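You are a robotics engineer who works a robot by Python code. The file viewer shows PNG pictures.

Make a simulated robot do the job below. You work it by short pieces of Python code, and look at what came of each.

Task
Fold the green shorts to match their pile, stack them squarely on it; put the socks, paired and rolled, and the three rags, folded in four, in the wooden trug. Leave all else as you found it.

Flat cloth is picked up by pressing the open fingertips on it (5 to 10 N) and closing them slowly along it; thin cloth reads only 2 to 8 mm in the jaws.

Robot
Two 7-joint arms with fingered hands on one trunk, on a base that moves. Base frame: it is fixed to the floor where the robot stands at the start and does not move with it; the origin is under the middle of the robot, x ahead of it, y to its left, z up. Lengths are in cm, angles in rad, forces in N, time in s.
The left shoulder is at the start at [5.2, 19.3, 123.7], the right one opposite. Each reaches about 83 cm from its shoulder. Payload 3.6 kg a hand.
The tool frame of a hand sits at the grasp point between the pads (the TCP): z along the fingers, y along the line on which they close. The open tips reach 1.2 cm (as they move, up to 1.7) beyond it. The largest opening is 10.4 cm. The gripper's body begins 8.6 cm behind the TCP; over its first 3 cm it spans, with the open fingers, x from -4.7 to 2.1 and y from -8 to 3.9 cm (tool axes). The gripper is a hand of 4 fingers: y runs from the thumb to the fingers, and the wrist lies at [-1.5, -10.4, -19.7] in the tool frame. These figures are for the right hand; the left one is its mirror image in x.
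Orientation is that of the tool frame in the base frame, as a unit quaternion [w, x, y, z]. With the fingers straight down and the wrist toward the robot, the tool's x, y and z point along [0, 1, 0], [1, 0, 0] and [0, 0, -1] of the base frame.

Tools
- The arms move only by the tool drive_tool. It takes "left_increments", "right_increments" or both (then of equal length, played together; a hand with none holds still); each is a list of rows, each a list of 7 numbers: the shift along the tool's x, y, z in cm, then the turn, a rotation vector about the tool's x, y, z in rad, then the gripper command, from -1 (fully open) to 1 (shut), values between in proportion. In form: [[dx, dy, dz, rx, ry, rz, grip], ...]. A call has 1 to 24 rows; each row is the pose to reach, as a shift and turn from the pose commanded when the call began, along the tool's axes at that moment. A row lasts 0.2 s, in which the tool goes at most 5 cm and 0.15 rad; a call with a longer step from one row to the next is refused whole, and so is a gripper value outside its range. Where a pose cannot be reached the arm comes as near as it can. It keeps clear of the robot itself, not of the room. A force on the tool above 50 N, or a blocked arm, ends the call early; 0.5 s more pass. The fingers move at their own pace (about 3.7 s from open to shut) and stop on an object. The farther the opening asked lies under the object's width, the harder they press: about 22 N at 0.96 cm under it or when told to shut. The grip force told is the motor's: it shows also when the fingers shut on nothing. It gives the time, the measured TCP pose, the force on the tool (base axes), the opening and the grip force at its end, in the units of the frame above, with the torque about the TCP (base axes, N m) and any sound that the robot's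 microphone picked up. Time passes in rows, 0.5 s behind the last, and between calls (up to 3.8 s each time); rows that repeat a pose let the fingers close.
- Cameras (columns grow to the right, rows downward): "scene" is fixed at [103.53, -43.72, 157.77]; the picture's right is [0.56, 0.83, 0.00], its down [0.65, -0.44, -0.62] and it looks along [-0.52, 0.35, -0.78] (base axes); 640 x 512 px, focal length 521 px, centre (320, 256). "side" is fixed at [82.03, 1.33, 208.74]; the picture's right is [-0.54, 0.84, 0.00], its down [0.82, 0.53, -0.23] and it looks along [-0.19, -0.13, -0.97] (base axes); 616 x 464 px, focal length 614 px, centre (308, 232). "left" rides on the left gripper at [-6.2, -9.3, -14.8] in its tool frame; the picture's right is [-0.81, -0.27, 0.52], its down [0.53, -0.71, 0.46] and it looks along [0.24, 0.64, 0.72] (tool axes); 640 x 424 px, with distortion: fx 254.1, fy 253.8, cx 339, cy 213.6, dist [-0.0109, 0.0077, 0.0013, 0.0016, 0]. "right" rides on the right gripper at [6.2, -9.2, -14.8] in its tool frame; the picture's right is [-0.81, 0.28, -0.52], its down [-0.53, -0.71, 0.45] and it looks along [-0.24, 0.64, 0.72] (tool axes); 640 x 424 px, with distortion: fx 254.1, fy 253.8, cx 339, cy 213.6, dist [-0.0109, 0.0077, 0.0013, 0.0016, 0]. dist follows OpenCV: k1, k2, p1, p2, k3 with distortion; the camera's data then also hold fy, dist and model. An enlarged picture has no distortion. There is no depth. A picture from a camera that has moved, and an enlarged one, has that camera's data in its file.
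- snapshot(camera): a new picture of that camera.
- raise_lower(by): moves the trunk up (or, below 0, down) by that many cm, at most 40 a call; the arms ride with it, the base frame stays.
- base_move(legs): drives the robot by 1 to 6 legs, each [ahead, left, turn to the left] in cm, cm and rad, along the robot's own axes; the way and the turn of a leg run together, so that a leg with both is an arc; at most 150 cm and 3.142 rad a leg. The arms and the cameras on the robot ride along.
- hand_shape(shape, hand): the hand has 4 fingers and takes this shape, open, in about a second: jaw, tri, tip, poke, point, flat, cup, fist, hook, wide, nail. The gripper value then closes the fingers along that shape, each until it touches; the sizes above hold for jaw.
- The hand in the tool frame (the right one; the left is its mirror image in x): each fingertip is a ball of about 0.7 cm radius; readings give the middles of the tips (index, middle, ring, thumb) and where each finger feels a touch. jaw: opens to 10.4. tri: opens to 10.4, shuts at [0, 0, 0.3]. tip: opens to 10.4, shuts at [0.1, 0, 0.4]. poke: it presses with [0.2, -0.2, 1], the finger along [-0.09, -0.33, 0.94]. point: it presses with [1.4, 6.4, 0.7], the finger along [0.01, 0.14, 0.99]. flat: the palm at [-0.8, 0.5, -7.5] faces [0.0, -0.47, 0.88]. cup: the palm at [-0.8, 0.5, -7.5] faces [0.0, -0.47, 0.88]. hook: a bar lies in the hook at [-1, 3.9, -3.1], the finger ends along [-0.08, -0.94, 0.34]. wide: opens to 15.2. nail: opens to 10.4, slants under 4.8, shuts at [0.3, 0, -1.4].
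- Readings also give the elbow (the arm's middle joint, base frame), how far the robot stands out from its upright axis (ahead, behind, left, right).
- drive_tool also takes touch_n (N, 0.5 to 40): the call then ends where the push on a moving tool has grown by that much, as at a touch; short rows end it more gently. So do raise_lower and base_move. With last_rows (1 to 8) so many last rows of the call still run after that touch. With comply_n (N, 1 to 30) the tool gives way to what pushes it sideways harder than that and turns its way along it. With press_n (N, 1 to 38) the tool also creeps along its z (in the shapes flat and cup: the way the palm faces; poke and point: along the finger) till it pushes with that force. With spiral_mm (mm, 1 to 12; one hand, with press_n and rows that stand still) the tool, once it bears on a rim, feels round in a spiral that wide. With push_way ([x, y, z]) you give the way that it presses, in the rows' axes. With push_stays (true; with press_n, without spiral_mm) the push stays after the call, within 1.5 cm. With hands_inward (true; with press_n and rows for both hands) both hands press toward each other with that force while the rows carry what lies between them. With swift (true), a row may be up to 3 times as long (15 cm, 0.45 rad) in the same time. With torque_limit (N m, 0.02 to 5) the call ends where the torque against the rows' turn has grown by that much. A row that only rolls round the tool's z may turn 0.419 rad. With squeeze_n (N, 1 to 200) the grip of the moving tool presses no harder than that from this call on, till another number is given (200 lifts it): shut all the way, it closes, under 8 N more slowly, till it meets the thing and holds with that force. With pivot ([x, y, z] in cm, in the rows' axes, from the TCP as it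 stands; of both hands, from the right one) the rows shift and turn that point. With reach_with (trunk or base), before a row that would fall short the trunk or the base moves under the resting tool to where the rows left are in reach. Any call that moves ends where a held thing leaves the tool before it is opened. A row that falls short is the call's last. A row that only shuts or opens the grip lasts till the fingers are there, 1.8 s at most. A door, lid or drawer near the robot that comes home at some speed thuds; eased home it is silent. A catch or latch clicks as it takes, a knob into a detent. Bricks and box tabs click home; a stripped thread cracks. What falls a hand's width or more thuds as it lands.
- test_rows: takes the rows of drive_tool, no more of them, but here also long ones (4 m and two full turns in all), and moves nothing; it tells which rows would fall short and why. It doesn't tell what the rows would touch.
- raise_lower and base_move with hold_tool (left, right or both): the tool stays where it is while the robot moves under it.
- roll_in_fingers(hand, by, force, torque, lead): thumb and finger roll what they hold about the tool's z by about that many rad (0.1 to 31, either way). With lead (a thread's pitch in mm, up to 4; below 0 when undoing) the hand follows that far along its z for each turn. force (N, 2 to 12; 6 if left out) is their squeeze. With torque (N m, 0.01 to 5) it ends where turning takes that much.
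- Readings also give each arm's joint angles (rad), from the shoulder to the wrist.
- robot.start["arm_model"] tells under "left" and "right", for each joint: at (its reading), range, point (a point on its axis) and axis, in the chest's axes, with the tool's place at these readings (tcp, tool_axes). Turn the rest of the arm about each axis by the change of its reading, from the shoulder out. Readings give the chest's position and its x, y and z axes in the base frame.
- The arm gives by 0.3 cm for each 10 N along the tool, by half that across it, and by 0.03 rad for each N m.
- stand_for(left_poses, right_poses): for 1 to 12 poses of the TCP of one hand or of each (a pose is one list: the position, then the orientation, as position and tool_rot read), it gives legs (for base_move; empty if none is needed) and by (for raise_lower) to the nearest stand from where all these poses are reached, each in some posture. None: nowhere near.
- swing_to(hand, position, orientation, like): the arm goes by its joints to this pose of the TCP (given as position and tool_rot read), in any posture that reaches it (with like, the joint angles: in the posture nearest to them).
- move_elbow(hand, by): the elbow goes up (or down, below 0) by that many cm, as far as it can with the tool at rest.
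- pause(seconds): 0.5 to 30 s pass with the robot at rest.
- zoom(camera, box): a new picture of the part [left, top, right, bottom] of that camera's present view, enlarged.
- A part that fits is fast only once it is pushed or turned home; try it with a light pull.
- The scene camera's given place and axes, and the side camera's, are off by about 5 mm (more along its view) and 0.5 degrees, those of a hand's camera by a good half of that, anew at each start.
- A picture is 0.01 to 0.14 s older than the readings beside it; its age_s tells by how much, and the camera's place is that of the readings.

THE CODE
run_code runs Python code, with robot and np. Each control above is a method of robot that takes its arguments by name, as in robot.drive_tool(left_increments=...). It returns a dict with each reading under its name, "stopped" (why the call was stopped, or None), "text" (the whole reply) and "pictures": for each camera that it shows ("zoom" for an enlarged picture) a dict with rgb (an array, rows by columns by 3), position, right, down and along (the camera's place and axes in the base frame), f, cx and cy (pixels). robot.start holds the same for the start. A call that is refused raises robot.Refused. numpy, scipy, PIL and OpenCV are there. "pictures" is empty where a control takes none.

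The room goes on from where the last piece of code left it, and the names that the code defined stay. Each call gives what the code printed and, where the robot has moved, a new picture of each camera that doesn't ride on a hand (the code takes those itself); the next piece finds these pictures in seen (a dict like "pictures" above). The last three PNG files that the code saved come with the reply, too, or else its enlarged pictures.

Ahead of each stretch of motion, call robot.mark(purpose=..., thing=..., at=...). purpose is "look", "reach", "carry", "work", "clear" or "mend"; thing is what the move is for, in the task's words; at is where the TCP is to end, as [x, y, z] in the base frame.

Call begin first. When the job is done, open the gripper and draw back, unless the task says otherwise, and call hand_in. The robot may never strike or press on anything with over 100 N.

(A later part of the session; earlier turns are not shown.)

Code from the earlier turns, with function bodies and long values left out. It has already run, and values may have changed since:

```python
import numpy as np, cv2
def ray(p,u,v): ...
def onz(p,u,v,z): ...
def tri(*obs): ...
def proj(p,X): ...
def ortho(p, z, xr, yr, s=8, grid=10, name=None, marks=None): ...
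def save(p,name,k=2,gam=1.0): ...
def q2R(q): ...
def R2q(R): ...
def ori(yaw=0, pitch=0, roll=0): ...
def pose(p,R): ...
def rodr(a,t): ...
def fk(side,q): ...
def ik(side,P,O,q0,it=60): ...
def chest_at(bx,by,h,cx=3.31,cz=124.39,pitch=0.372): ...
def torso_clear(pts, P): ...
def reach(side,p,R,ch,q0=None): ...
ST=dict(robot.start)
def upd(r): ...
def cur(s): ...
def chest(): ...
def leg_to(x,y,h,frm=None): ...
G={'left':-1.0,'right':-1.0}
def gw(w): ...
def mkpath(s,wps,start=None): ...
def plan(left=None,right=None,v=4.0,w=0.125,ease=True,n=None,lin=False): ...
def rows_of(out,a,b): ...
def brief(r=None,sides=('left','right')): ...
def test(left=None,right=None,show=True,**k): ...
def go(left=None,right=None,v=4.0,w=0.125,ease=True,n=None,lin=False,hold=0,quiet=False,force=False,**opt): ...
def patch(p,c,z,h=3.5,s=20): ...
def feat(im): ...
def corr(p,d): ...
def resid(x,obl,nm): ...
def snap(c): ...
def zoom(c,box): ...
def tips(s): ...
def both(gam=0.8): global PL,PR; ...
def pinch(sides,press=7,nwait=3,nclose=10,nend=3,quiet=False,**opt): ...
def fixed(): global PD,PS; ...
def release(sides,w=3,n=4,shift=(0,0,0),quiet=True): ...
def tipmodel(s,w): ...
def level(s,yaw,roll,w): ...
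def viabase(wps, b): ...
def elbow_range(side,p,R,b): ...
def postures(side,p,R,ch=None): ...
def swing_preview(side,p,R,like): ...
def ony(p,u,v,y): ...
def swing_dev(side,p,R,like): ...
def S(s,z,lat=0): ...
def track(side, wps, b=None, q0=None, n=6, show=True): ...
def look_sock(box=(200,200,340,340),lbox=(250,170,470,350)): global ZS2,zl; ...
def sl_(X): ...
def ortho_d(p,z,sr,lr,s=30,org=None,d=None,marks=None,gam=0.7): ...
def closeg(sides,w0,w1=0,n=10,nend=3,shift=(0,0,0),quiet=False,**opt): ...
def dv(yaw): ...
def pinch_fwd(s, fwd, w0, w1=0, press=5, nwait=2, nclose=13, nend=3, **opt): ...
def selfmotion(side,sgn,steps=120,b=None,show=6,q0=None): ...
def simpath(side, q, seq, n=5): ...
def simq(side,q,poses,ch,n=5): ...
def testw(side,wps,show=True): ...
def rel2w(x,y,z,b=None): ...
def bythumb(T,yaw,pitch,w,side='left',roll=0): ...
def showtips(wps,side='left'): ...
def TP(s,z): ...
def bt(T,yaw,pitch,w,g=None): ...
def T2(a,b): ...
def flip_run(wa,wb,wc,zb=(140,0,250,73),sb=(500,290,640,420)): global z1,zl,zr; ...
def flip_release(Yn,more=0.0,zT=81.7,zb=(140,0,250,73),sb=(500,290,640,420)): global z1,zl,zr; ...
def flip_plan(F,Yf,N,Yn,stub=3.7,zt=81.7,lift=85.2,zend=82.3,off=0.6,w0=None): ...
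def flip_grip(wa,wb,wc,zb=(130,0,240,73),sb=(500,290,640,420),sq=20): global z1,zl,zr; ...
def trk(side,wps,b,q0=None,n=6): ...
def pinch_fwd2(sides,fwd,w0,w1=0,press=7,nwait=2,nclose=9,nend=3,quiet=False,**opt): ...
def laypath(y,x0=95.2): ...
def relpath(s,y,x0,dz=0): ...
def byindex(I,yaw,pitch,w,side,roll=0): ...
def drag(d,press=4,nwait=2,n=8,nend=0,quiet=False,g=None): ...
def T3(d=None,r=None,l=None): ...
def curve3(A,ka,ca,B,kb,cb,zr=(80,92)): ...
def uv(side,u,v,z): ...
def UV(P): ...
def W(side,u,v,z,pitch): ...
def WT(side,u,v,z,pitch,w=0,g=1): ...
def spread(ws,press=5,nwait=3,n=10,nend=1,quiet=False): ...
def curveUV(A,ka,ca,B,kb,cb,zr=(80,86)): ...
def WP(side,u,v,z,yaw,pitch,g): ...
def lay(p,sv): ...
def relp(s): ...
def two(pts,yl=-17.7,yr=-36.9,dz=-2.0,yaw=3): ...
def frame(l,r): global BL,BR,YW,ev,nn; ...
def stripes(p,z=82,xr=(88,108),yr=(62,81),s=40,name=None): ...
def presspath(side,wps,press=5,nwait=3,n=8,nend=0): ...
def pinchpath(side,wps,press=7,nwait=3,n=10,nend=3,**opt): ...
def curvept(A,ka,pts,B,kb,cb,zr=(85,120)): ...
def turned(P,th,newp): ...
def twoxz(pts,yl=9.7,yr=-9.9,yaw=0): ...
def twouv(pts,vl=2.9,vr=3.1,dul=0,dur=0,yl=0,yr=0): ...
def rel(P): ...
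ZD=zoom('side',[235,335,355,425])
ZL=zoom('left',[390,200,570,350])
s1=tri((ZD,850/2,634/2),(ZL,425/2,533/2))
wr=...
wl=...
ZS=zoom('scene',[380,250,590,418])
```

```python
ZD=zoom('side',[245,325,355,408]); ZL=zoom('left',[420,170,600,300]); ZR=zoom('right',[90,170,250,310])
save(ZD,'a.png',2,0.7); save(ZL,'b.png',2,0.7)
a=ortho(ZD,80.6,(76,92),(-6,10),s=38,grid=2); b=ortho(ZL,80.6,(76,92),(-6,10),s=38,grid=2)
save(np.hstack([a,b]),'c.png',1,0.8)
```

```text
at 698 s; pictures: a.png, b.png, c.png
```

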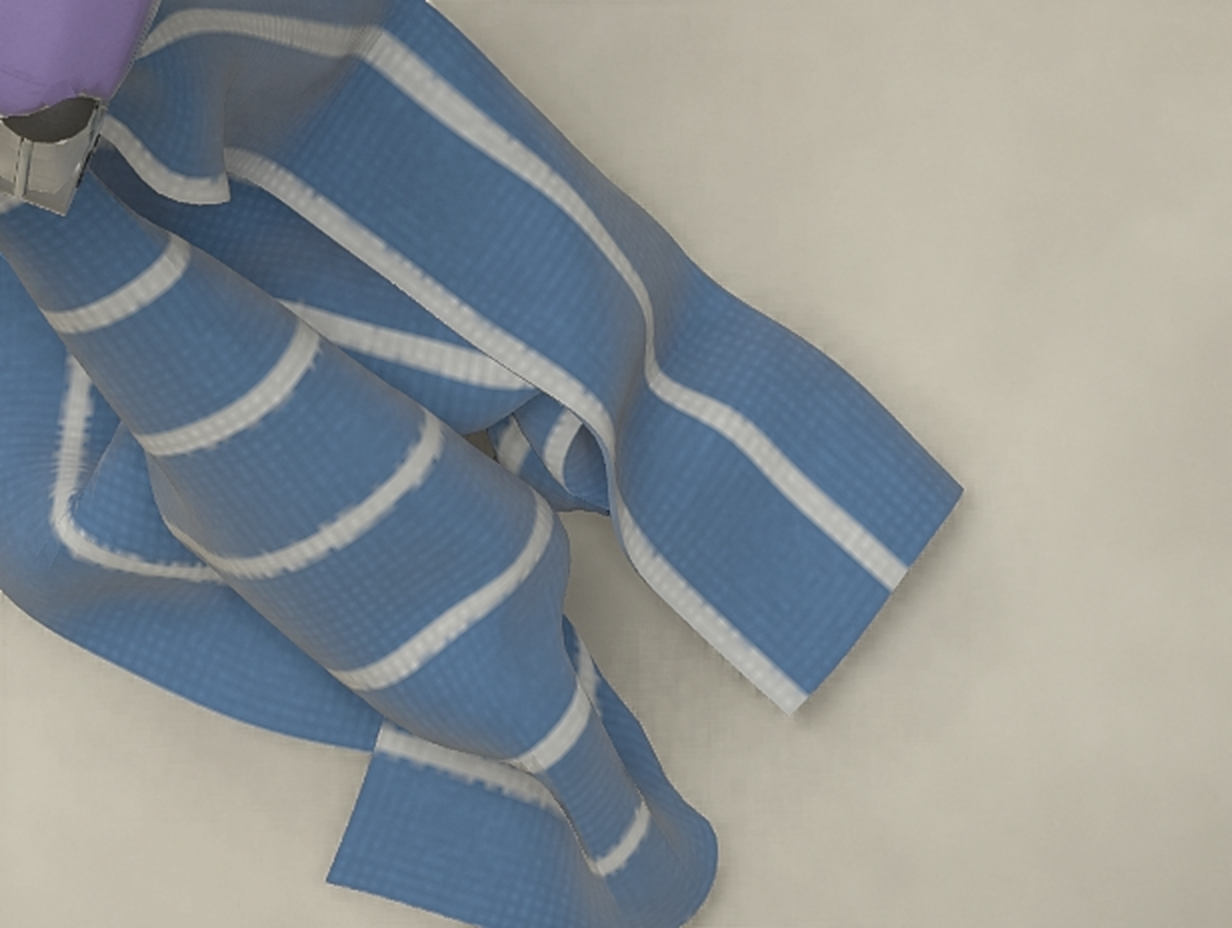

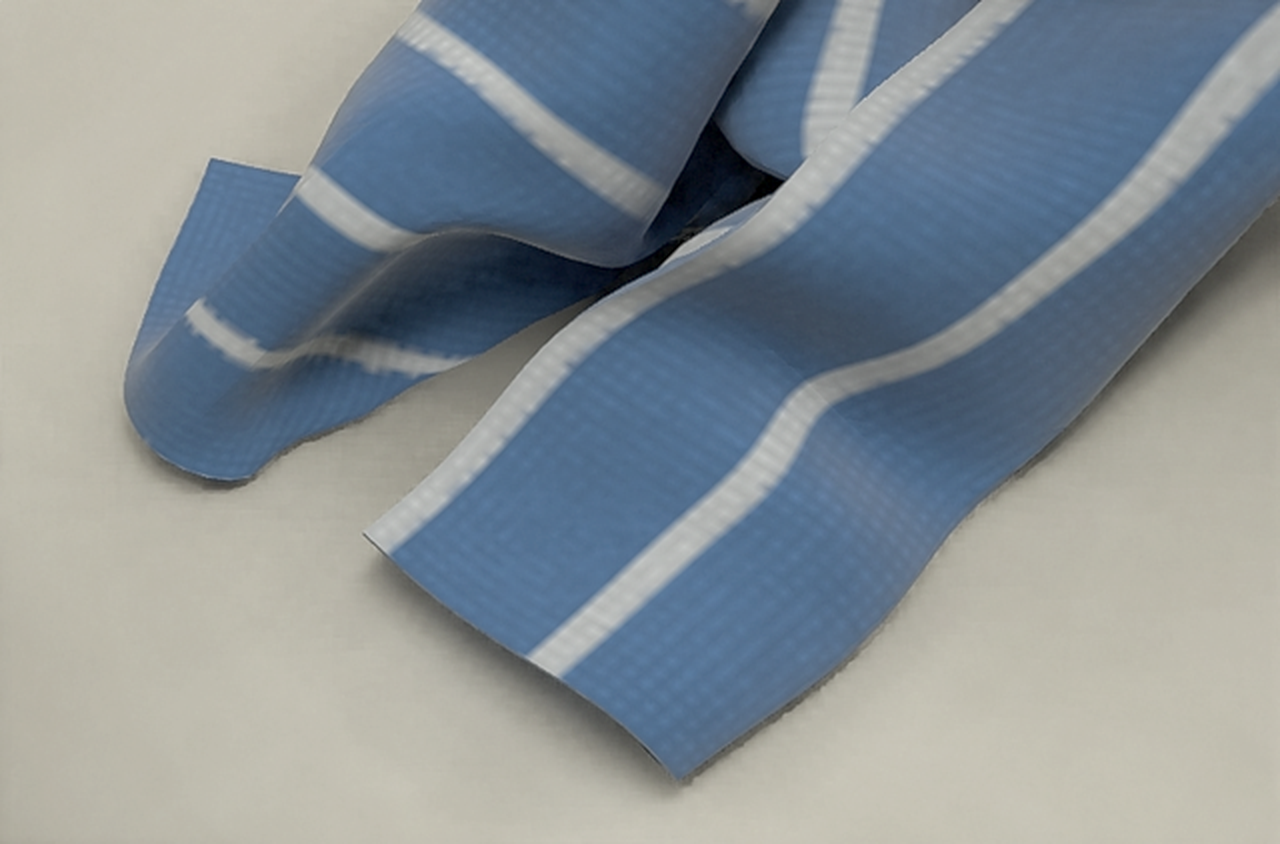

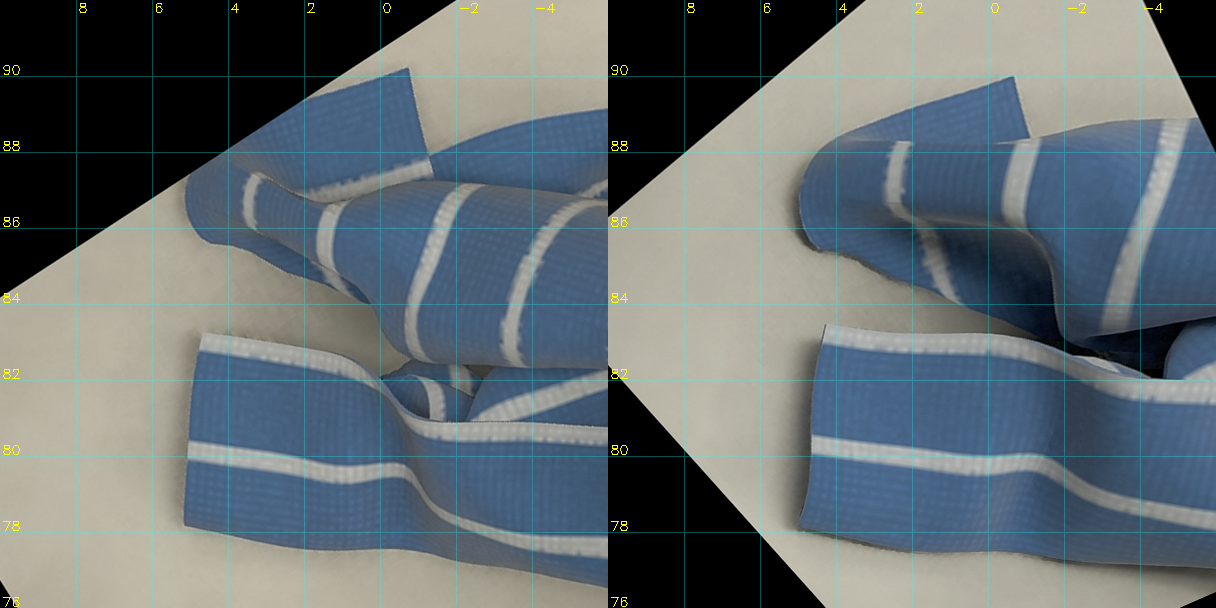

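```python
print('b2',tri((ZD,792/2,715/2),(ZL,363/2,534/2),(ZS,685/2,511/2)))
print('s1',tri((ZD,899/2,580/2),(ZL,545/2,668/2),(ZS,616/2,420/2)))
print('tip',tri((ZD,963/2,489/2),(ZL,682/2,780/2)))
hemS=[(685,511),(650,528),(610,536),(575,530),(540,508),(505,486),(470,500),(420,530)]
H=curvept(ZL,2,[(400,500),(450,445),(500,385),(550,335),(610,290),(680,262),(745,222)],ZS,2,hemS,(80,90))
print([np.round(np.array(proj(ZD,h)[:2])*2) for h in H])
s1D=[(899,580),(840,525),(780,462),(730,420),(690,400),(655,378),(650,320)]
S=curvept(ZL,2,[(600,620),(660,560),(730,495),(775,455),(805,400),(870,372)],ZD,2,s1D,(80,90))
```

```text
b2 (array([83.28,  4.6 , 81.19]), [0.13, 0.1, 0.08])
s1 (array([80.19,  4.97, 81.37]), [0.07, 0.11, 0.08])
tip (array([78.14,  5.13, 80.96]), [0.07, 0.07])
[83.21  3.65 81.08] 0.2
[83.05  2.59 81.49] 0.1
[82.88  1.57 82.11] 0.4
[82.6   0.77 82.76] 0.1
[8.215e+01 8.000e-02 8.352e+01] 0.2
[81.53 -0.47 84.07] 0.2
[81.07 -1.11 84.63] 0.2
[array([743., 681.]), array([698., 640.]), array([656., 601.]), array([627., 562.]), array([608., 519.]), array([601., 471.]), array([585., 428.])]
[79.99  3.79 81.28] 0.2
[79.78  2.76 81.86] 0.2
[79.57  1.53 82.2 ] 0.1
[79.57  0.35 81.53] 0.1
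[79.62 -0.36 82.08] 0.1
[79.16 -0.95 82.49] 0.2
at 698 s; pictures: none, as the robot has not moved
```

```python
YL=-7; PT=-22
g0=byindex((84.0,1.5,80.95),YL,PT,3.4,'left')
print(g0[0].round(2),(g0[0]+g0[1].apply(tipmodel('left',3.4))).round(2))
wl=[(g0[0]+[1.2,3.5,7],ori(-12,-14),gw(3.4)),(g0[0]+[0.2,0.4,2.5],g0[1],gw(3.4)),g0]
track('left',wl)
robot.mark(purpose='reach',thing='blue rag',at=g0[0].round(1).tolist())
go(left=wl,v=2.2,hold=1)
print(tips('left'))
ZL=zoom('left',[270,190,450,340]); save(ZL,'a.png',2,0.7)
PR=snap('right'); u,v,_=proj(PR,cur('left')[0]); ZR=zoom('right',[u-70,v-55,u+70,v+45]); save(ZR,'b.png',2,0.7)
ZS=zoom('scene',[440,290,550,378]); save(ZS,'c.png',2,0.7)
```

```text
[81.97  2.38 82.24] [[84.    1.5  80.95]
 [84.21  3.24 80.95]
 [84.59  4.78 81.27]
 [79.63  2.67 82.93]]
[83.  6. 89.] err 0.0 [ 1.44  0.52 -1.33  1.73  0.79 -1.42  1.09] elb [ 67.  35. 111.] marg 0.58
[82.  3. 85.] err 0.0 [ 1.4   0.37 -1.35  1.5   0.84 -1.43  1.12] elb [ 68.  31. 109.] marg 0.58
[82.  2. 82.] err 0.0 [ 1.37  0.34 -1.37  1.45  0.81 -1.38  1.11] elb [ 67.  30. 108.] marg 0.63
>> left joints allow a turn about the tool's z of: [1.571, -0.873]
>> stops so far: 1
left [81.97  2.38 82.18] z [-0.37  0.05 -0.93] y [ 0.92 -0.11 -0.37] F [0.3, 0.5, 0.2] w 3.37 ff 0.0 elb [67.1, 29.9, 107.8]
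t 700.2 base [32.72, 7.56, -0.131] chest [36.12, 6.87, 124.59] pitch 0.368 [-46.6, 7.0]
[[84.    1.54 80.87]
 [84.21  3.15 80.9 ]
 [84.55  4.84 81.35]
 [79.64  2.65 82.79]]
at 700 s; pictures: scene, side, a.png, b.png, c.png
```

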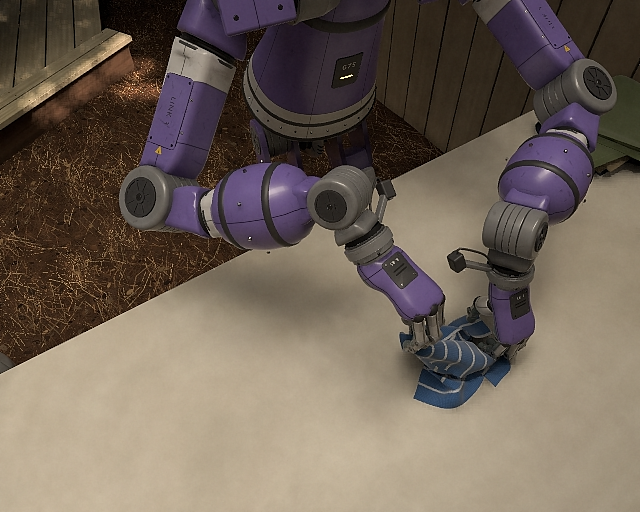

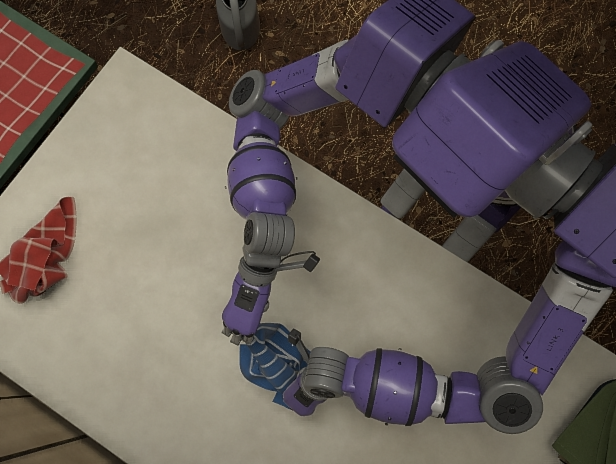

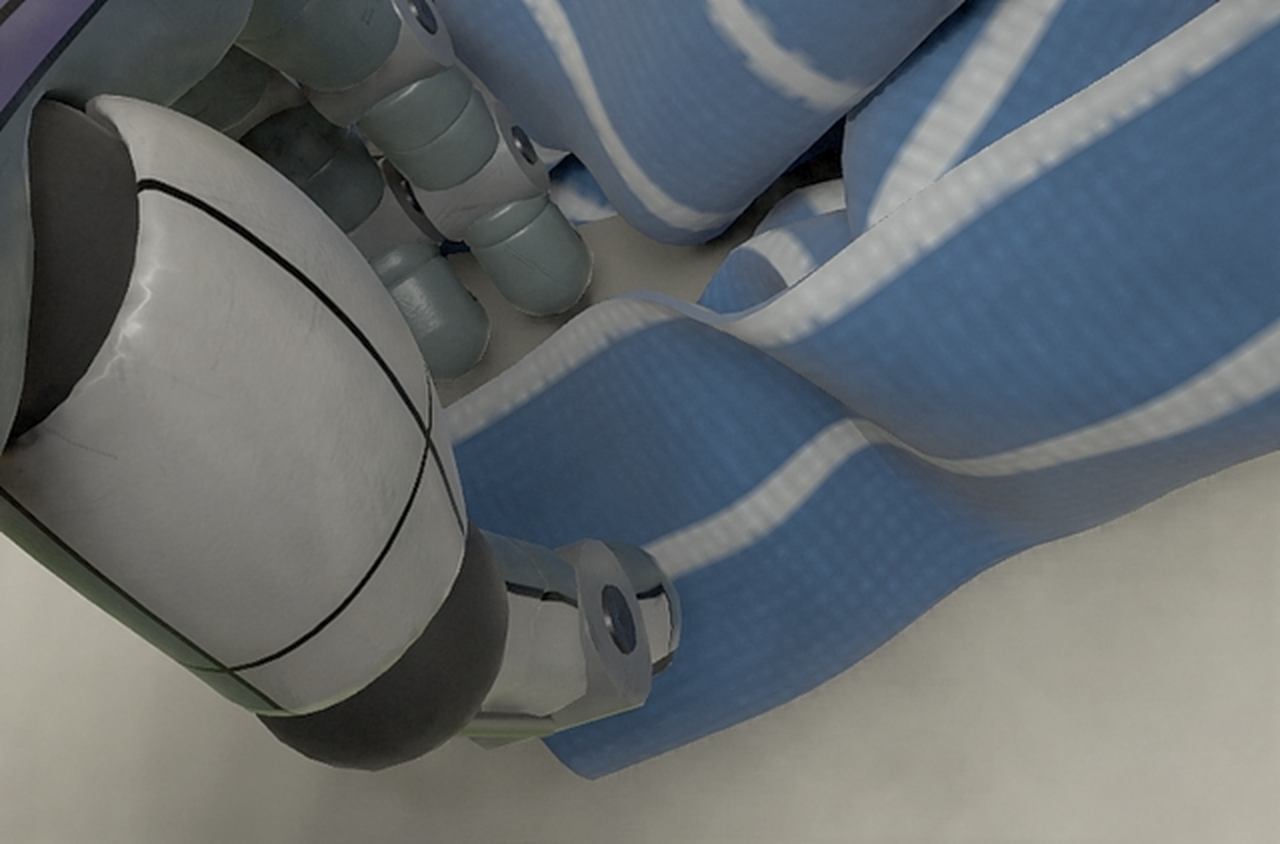

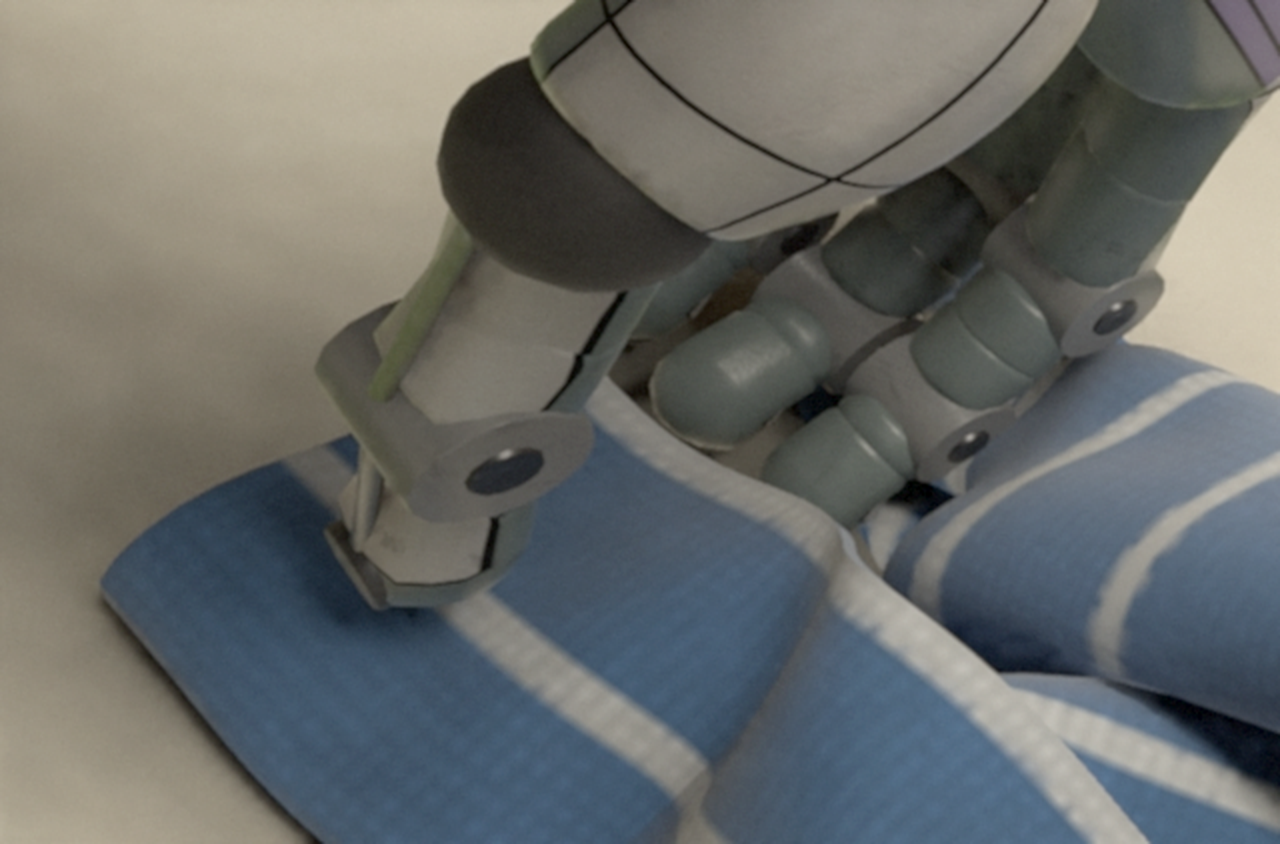

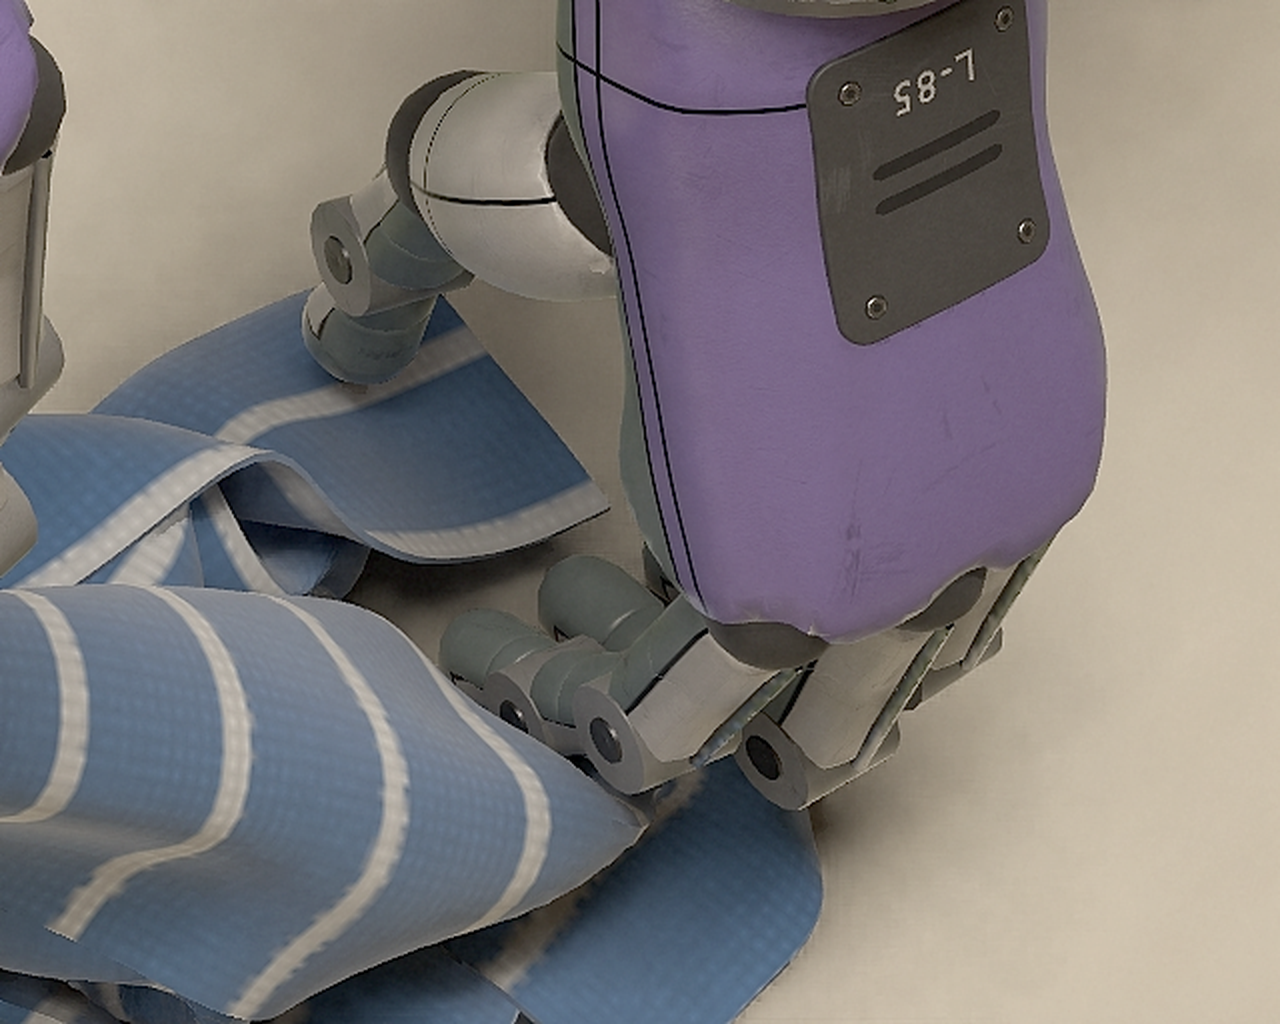

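```python
wl=[byindex((82.7,1.66,80.95),YL,PT,2.5,'left'),byindex((81.85,1.77,81.35),YL,PT,1.5,'left'),byindex((81.4,1.83,81.8),YL,PT,0.6,'left')]
wl.append((wl[-1][0]+[0,0,0.15],wl[-1][1],1))
robot.mark(purpose='reach',thing='blue rag',at=wl[-1][0].round(1).tolist())
go(left=wl,n=13,ease=False,lin=True,hold=3,squeeze_n=12)
print(tips('left'),np.round(ST['left_fingertips'],2))
ZL=zoom('left',[270,190,450,340]); save(ZL,'a.png',2,0.7)
PR=snap('right'); u,v,_=proj(PR,cur('left')[0]); ZR=zoom('right',[u-70,v-55,u+70,v+45]); save(ZR,'b.png',2,0.7)
ZS=zoom('scene',[440,290,550,378]); save(ZS,'c.png',2,0.7)
```

```text
STOPPED: stopped in row 10 (left hand): the held thing left the tool; the commanded pose is now the measured one
>> left joints allow a turn about the tool's z of: [1.745, -1.047]
>> stops so far: 1
>> stopped in row 10 (left hand): the held thing left the tool; the commanded pose is now the measured one
left [80.68  2.51 82.56] z [-0.37  0.04 -0.93] y [ 0.92 -0.11 -0.38] F [0.4, 0.5, 0.0] w 0.7 ff 0.0 elb [67.0, 30.7, 107.89]
t 704.1 base [32.72, 7.56, -0.131] chest [36.1, 6.88, 124.65] pitch 0.366 [-46.6, 7.0]
[[81.3   1.81 81.98]
 [81.58  3.46 81.89]
 [81.55  5.15 82.29]
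 [80.11  2.64 82.71]] [[-0.62  0.87  0.28]
 [ 1.05  0.97  0.32]
 [ 2.73  0.6   0.03]
 [ 0.06 -0.6   0.08]]
at 704 s; pictures: scene, side, a.png, b.png, c.png
```

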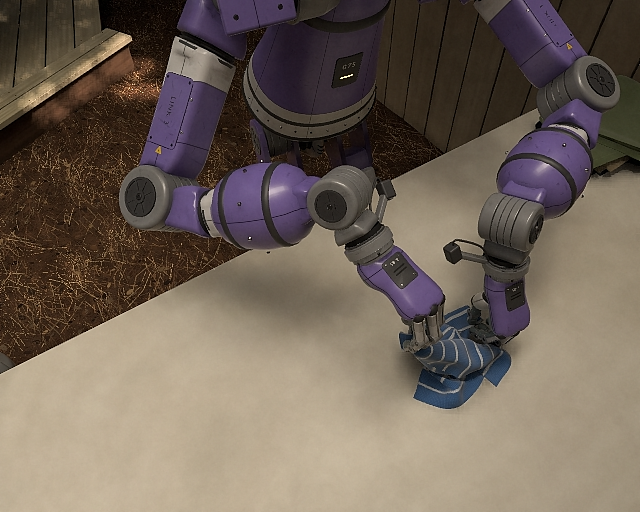

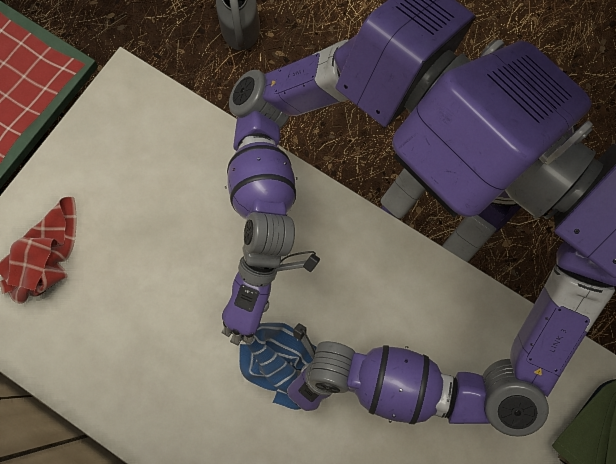

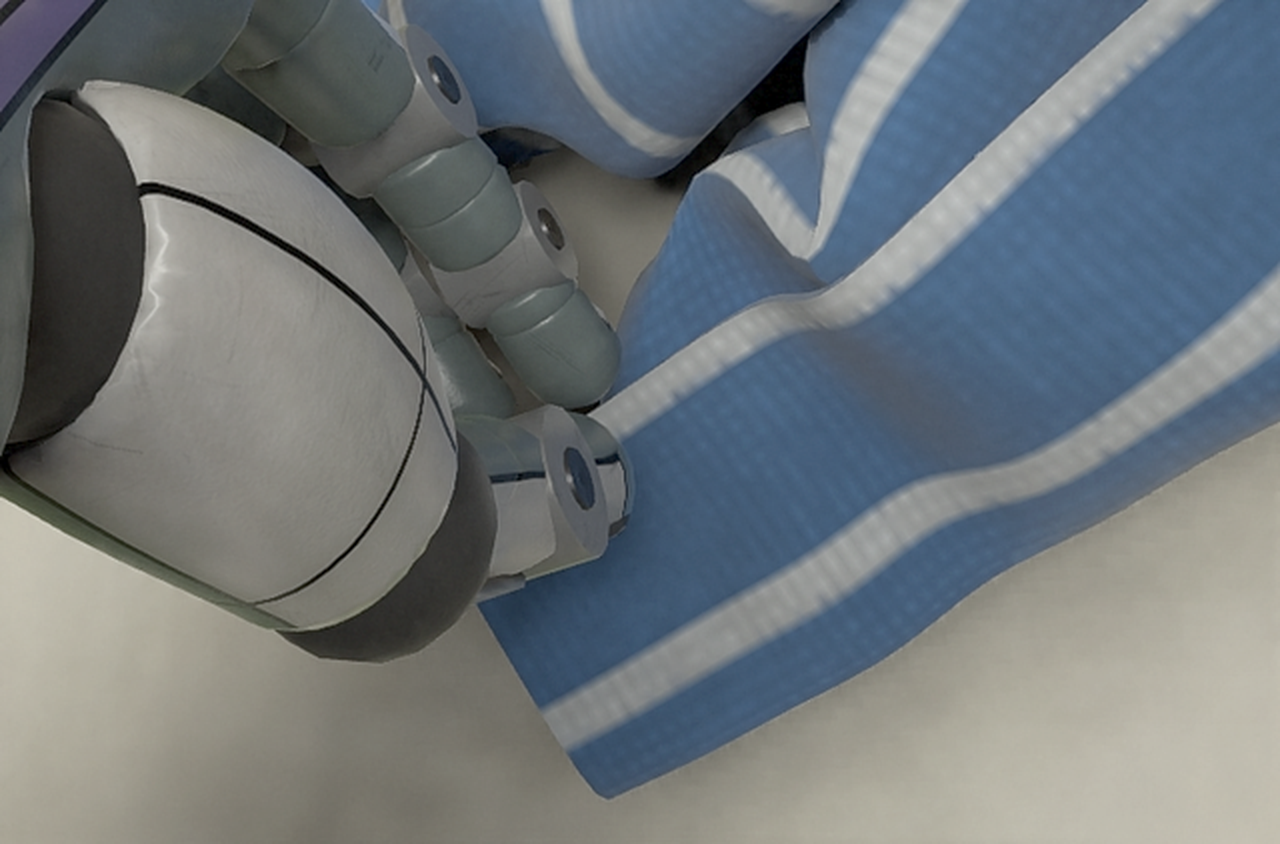

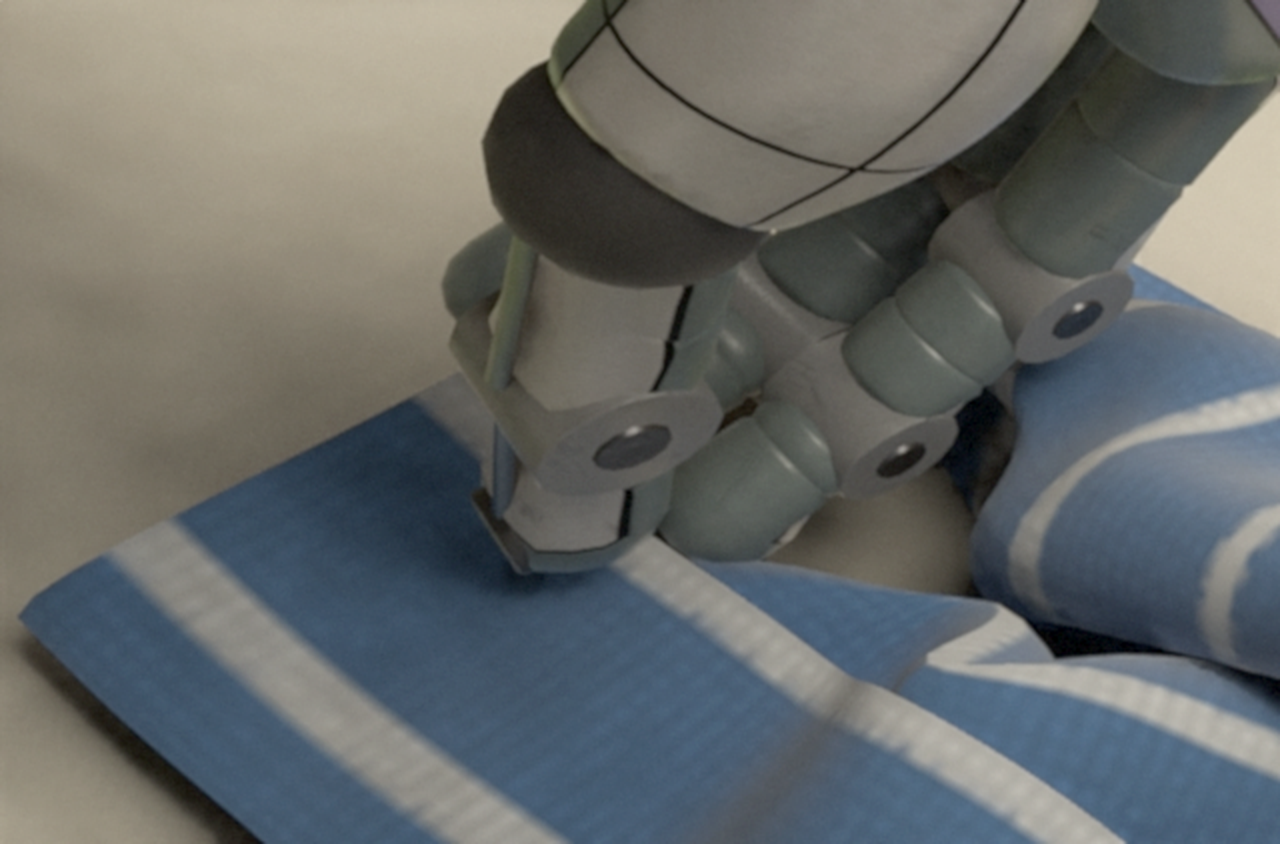

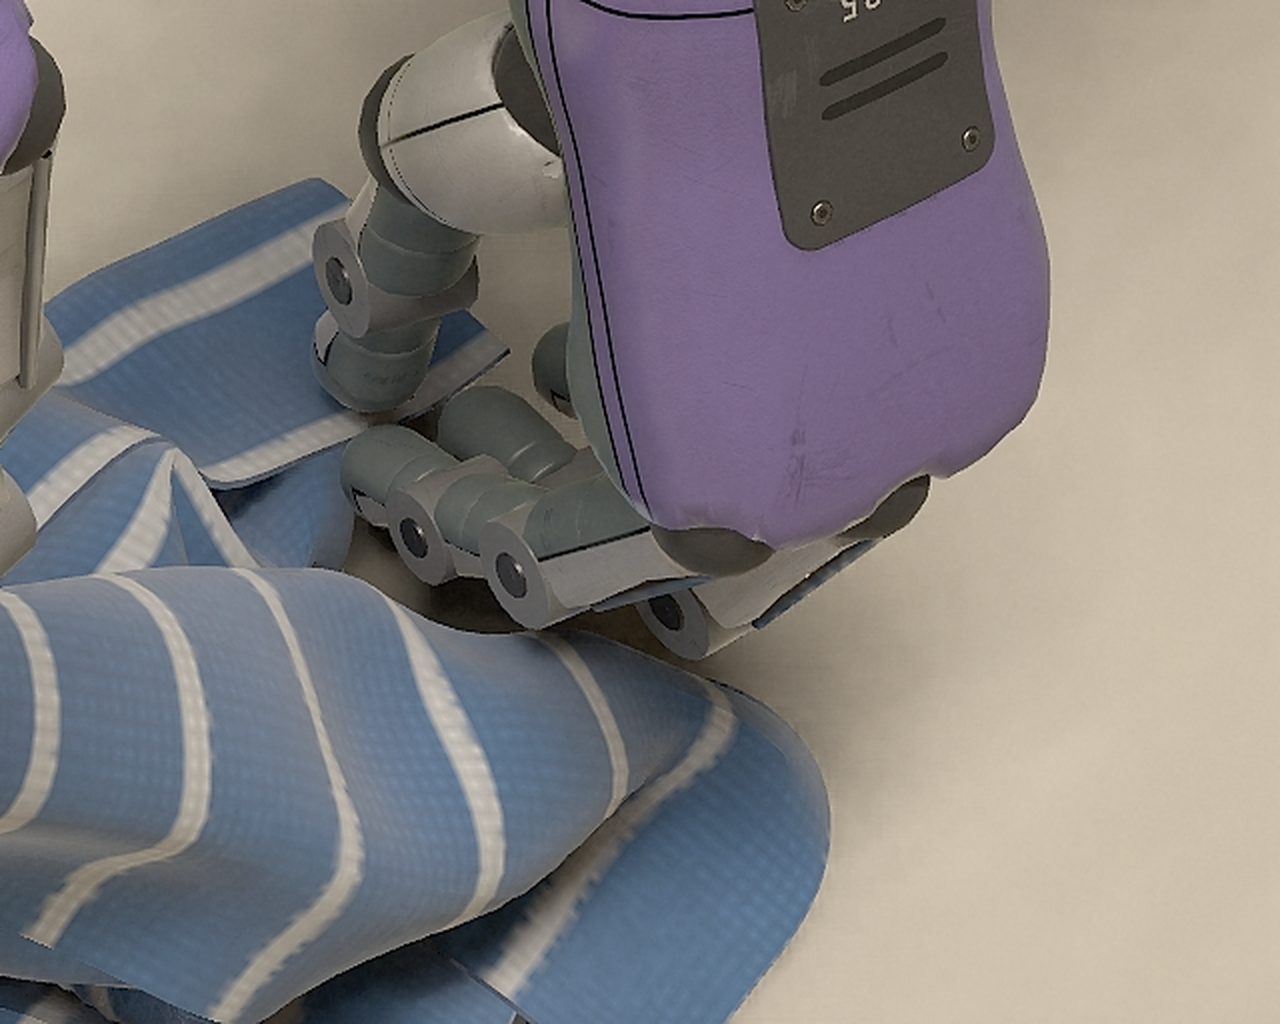

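```python
print('tip',tri((ZL,608/2,798/2),(ZR,20/2,615/2),(ZS,318/2,178/2)))
print('s1end',tri((ZL,556/2,728/2),(ZR,143/2,536/2)))
print('b2',[onz(ZS,510/2,351/2,z).round(2) for z in (80.5,81,81.5)])
s1R=[(143,536),(250,640),(380,750),(500,844)]
S=curvept(ZL,2,[(620,685),(700,645),(780,590),(860,535),(920,495)],ZR,2,s1R,(80,86))
hemR=[(640,530),(720,590),(790,645),(860,682),(960,730),(1060,800)]
H=curvept(ZL,2,[(610,400),(660,368),(720,328),(780,298),(820,292)],ZR,2,hemR,(80,86))
print('under rim',[onz(ZL,u/2,v/2,80.4).round(1) for u,v in[(618,330),(640,270),(670,220)]])
print('lobe2',[onz(ZL,u/2,v/2,z).round(1) for u,v,z in[(650,178,82),(560,150,80.3)]])
```

```text
tip (array([76.65,  5.28, 80.66]), [0.11, 0.05, 0.14])
s1end (array([77.63,  5.03, 81.32]), [0.01, 0.01])
b2 [array([80.45,  5.73, 80.5 ]), array([80.6 ,  5.41, 81.  ]), array([80.75,  5.09, 81.5 ])]
[77.61  4.07 81.02] 0.4
[77.43  2.81 81.15] 0.3
[77.4   1.57 81.01] 0.3
[77.38  0.31 80.99] 6.6
[77.34 -0.62 81.19] 51.5
[80.49  1.77 81.84] 0.3
[80.39  0.95 81.98] 0.3
[ 8.030e+01 -1.000e-02  8.213e+01] 0.2
[80.01 -0.94 82.86] 0.2
[79.67 -1.43 83.61] 0.3
under rim [array([81.5,  1.5, 80.4]), array([81.9,  0.7, 80.4]), array([82.2, -0. , 80.4])]
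lobe2 [array([82.4, -0.4, 82. ]), array([84.1,  0.7, 80.3])]
at 704 s; pictures: none, as the robot has not moved
```

```python
YL=-5
G['left']=gw(0.7)
a0=byindex((83.9,2.2,82.3),YL,-6,5.0,'left')
a1=byindex((84.15,2.2,80.9),YL,-3,5.6,'left')
a2=byindex((84.15,2.2,80.88),YL,-3,2.6,'left')
for a,w in((a0,5),(a1,5.6),(a2,2.6)): print((a[0]+a[1].apply(tipmodel('left',w))).round(2)[[0,3]])
robot.mark(purpose='mend',thing='blue rag',at=a2[0].round(1).tolist())
go(left=[a0,a1],n=11,lin=True,ease=False,hold=1,quiet=True); print(tips('left'))
ZL0=zoom('left',[270,190,450,340]); save(ZL0,'a.png',2,0.7)
go(left=[a2],n=9,lin=True,ease=False,hold=1); print(tips('left'))
ZL=zoom('left',[270,190,450,340]); save(ZL,'b.png',2,0.7)
PR=snap('right'); u,v,_=proj(PR,cur('left')[0]); ZR=zoom('right',[u-70,v-55,u+70,v+45]); save(ZR,'c.png',2,0.7)
```

```text
[[83.9   2.2  82.3 ]
 [77.53  3.39 83.16]]
[[84.15  2.2  80.9 ]
 [77.15  3.44 81.46]]
[[84.15  2.2  80.88]
 [80.13  3.18 81.24]]
[[84.13  2.16 80.93]
 [84.24  3.88 81.02]
 [84.47  5.59 81.35]
 [77.04  3.41 81.47]]
>> left joints allow a turn about the tool's z of: [1.047, -1.222]
>> stops so far: 1
left [82.25  2.99 81.31] z [-0.05  0.01 -1.  ] y [ 1.   -0.08 -0.05] F [0.2, 0.5, -0.3] w 2.27 ff 2.3 elb [65.4, 32.7, 106.4]
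t 709.4 base [32.72, 7.56, -0.131] chest [36.08, 6.88, 124.71] pitch 0.365 [-46.6, 7.0]
[[83.79  2.22 80.93]
 [84.27  3.9  80.79]
 [84.02  5.63 81.27]
 [80.89  3.03 81.21]]
at 710 s; pictures: scene, side, a.png, b.png, c.png
```

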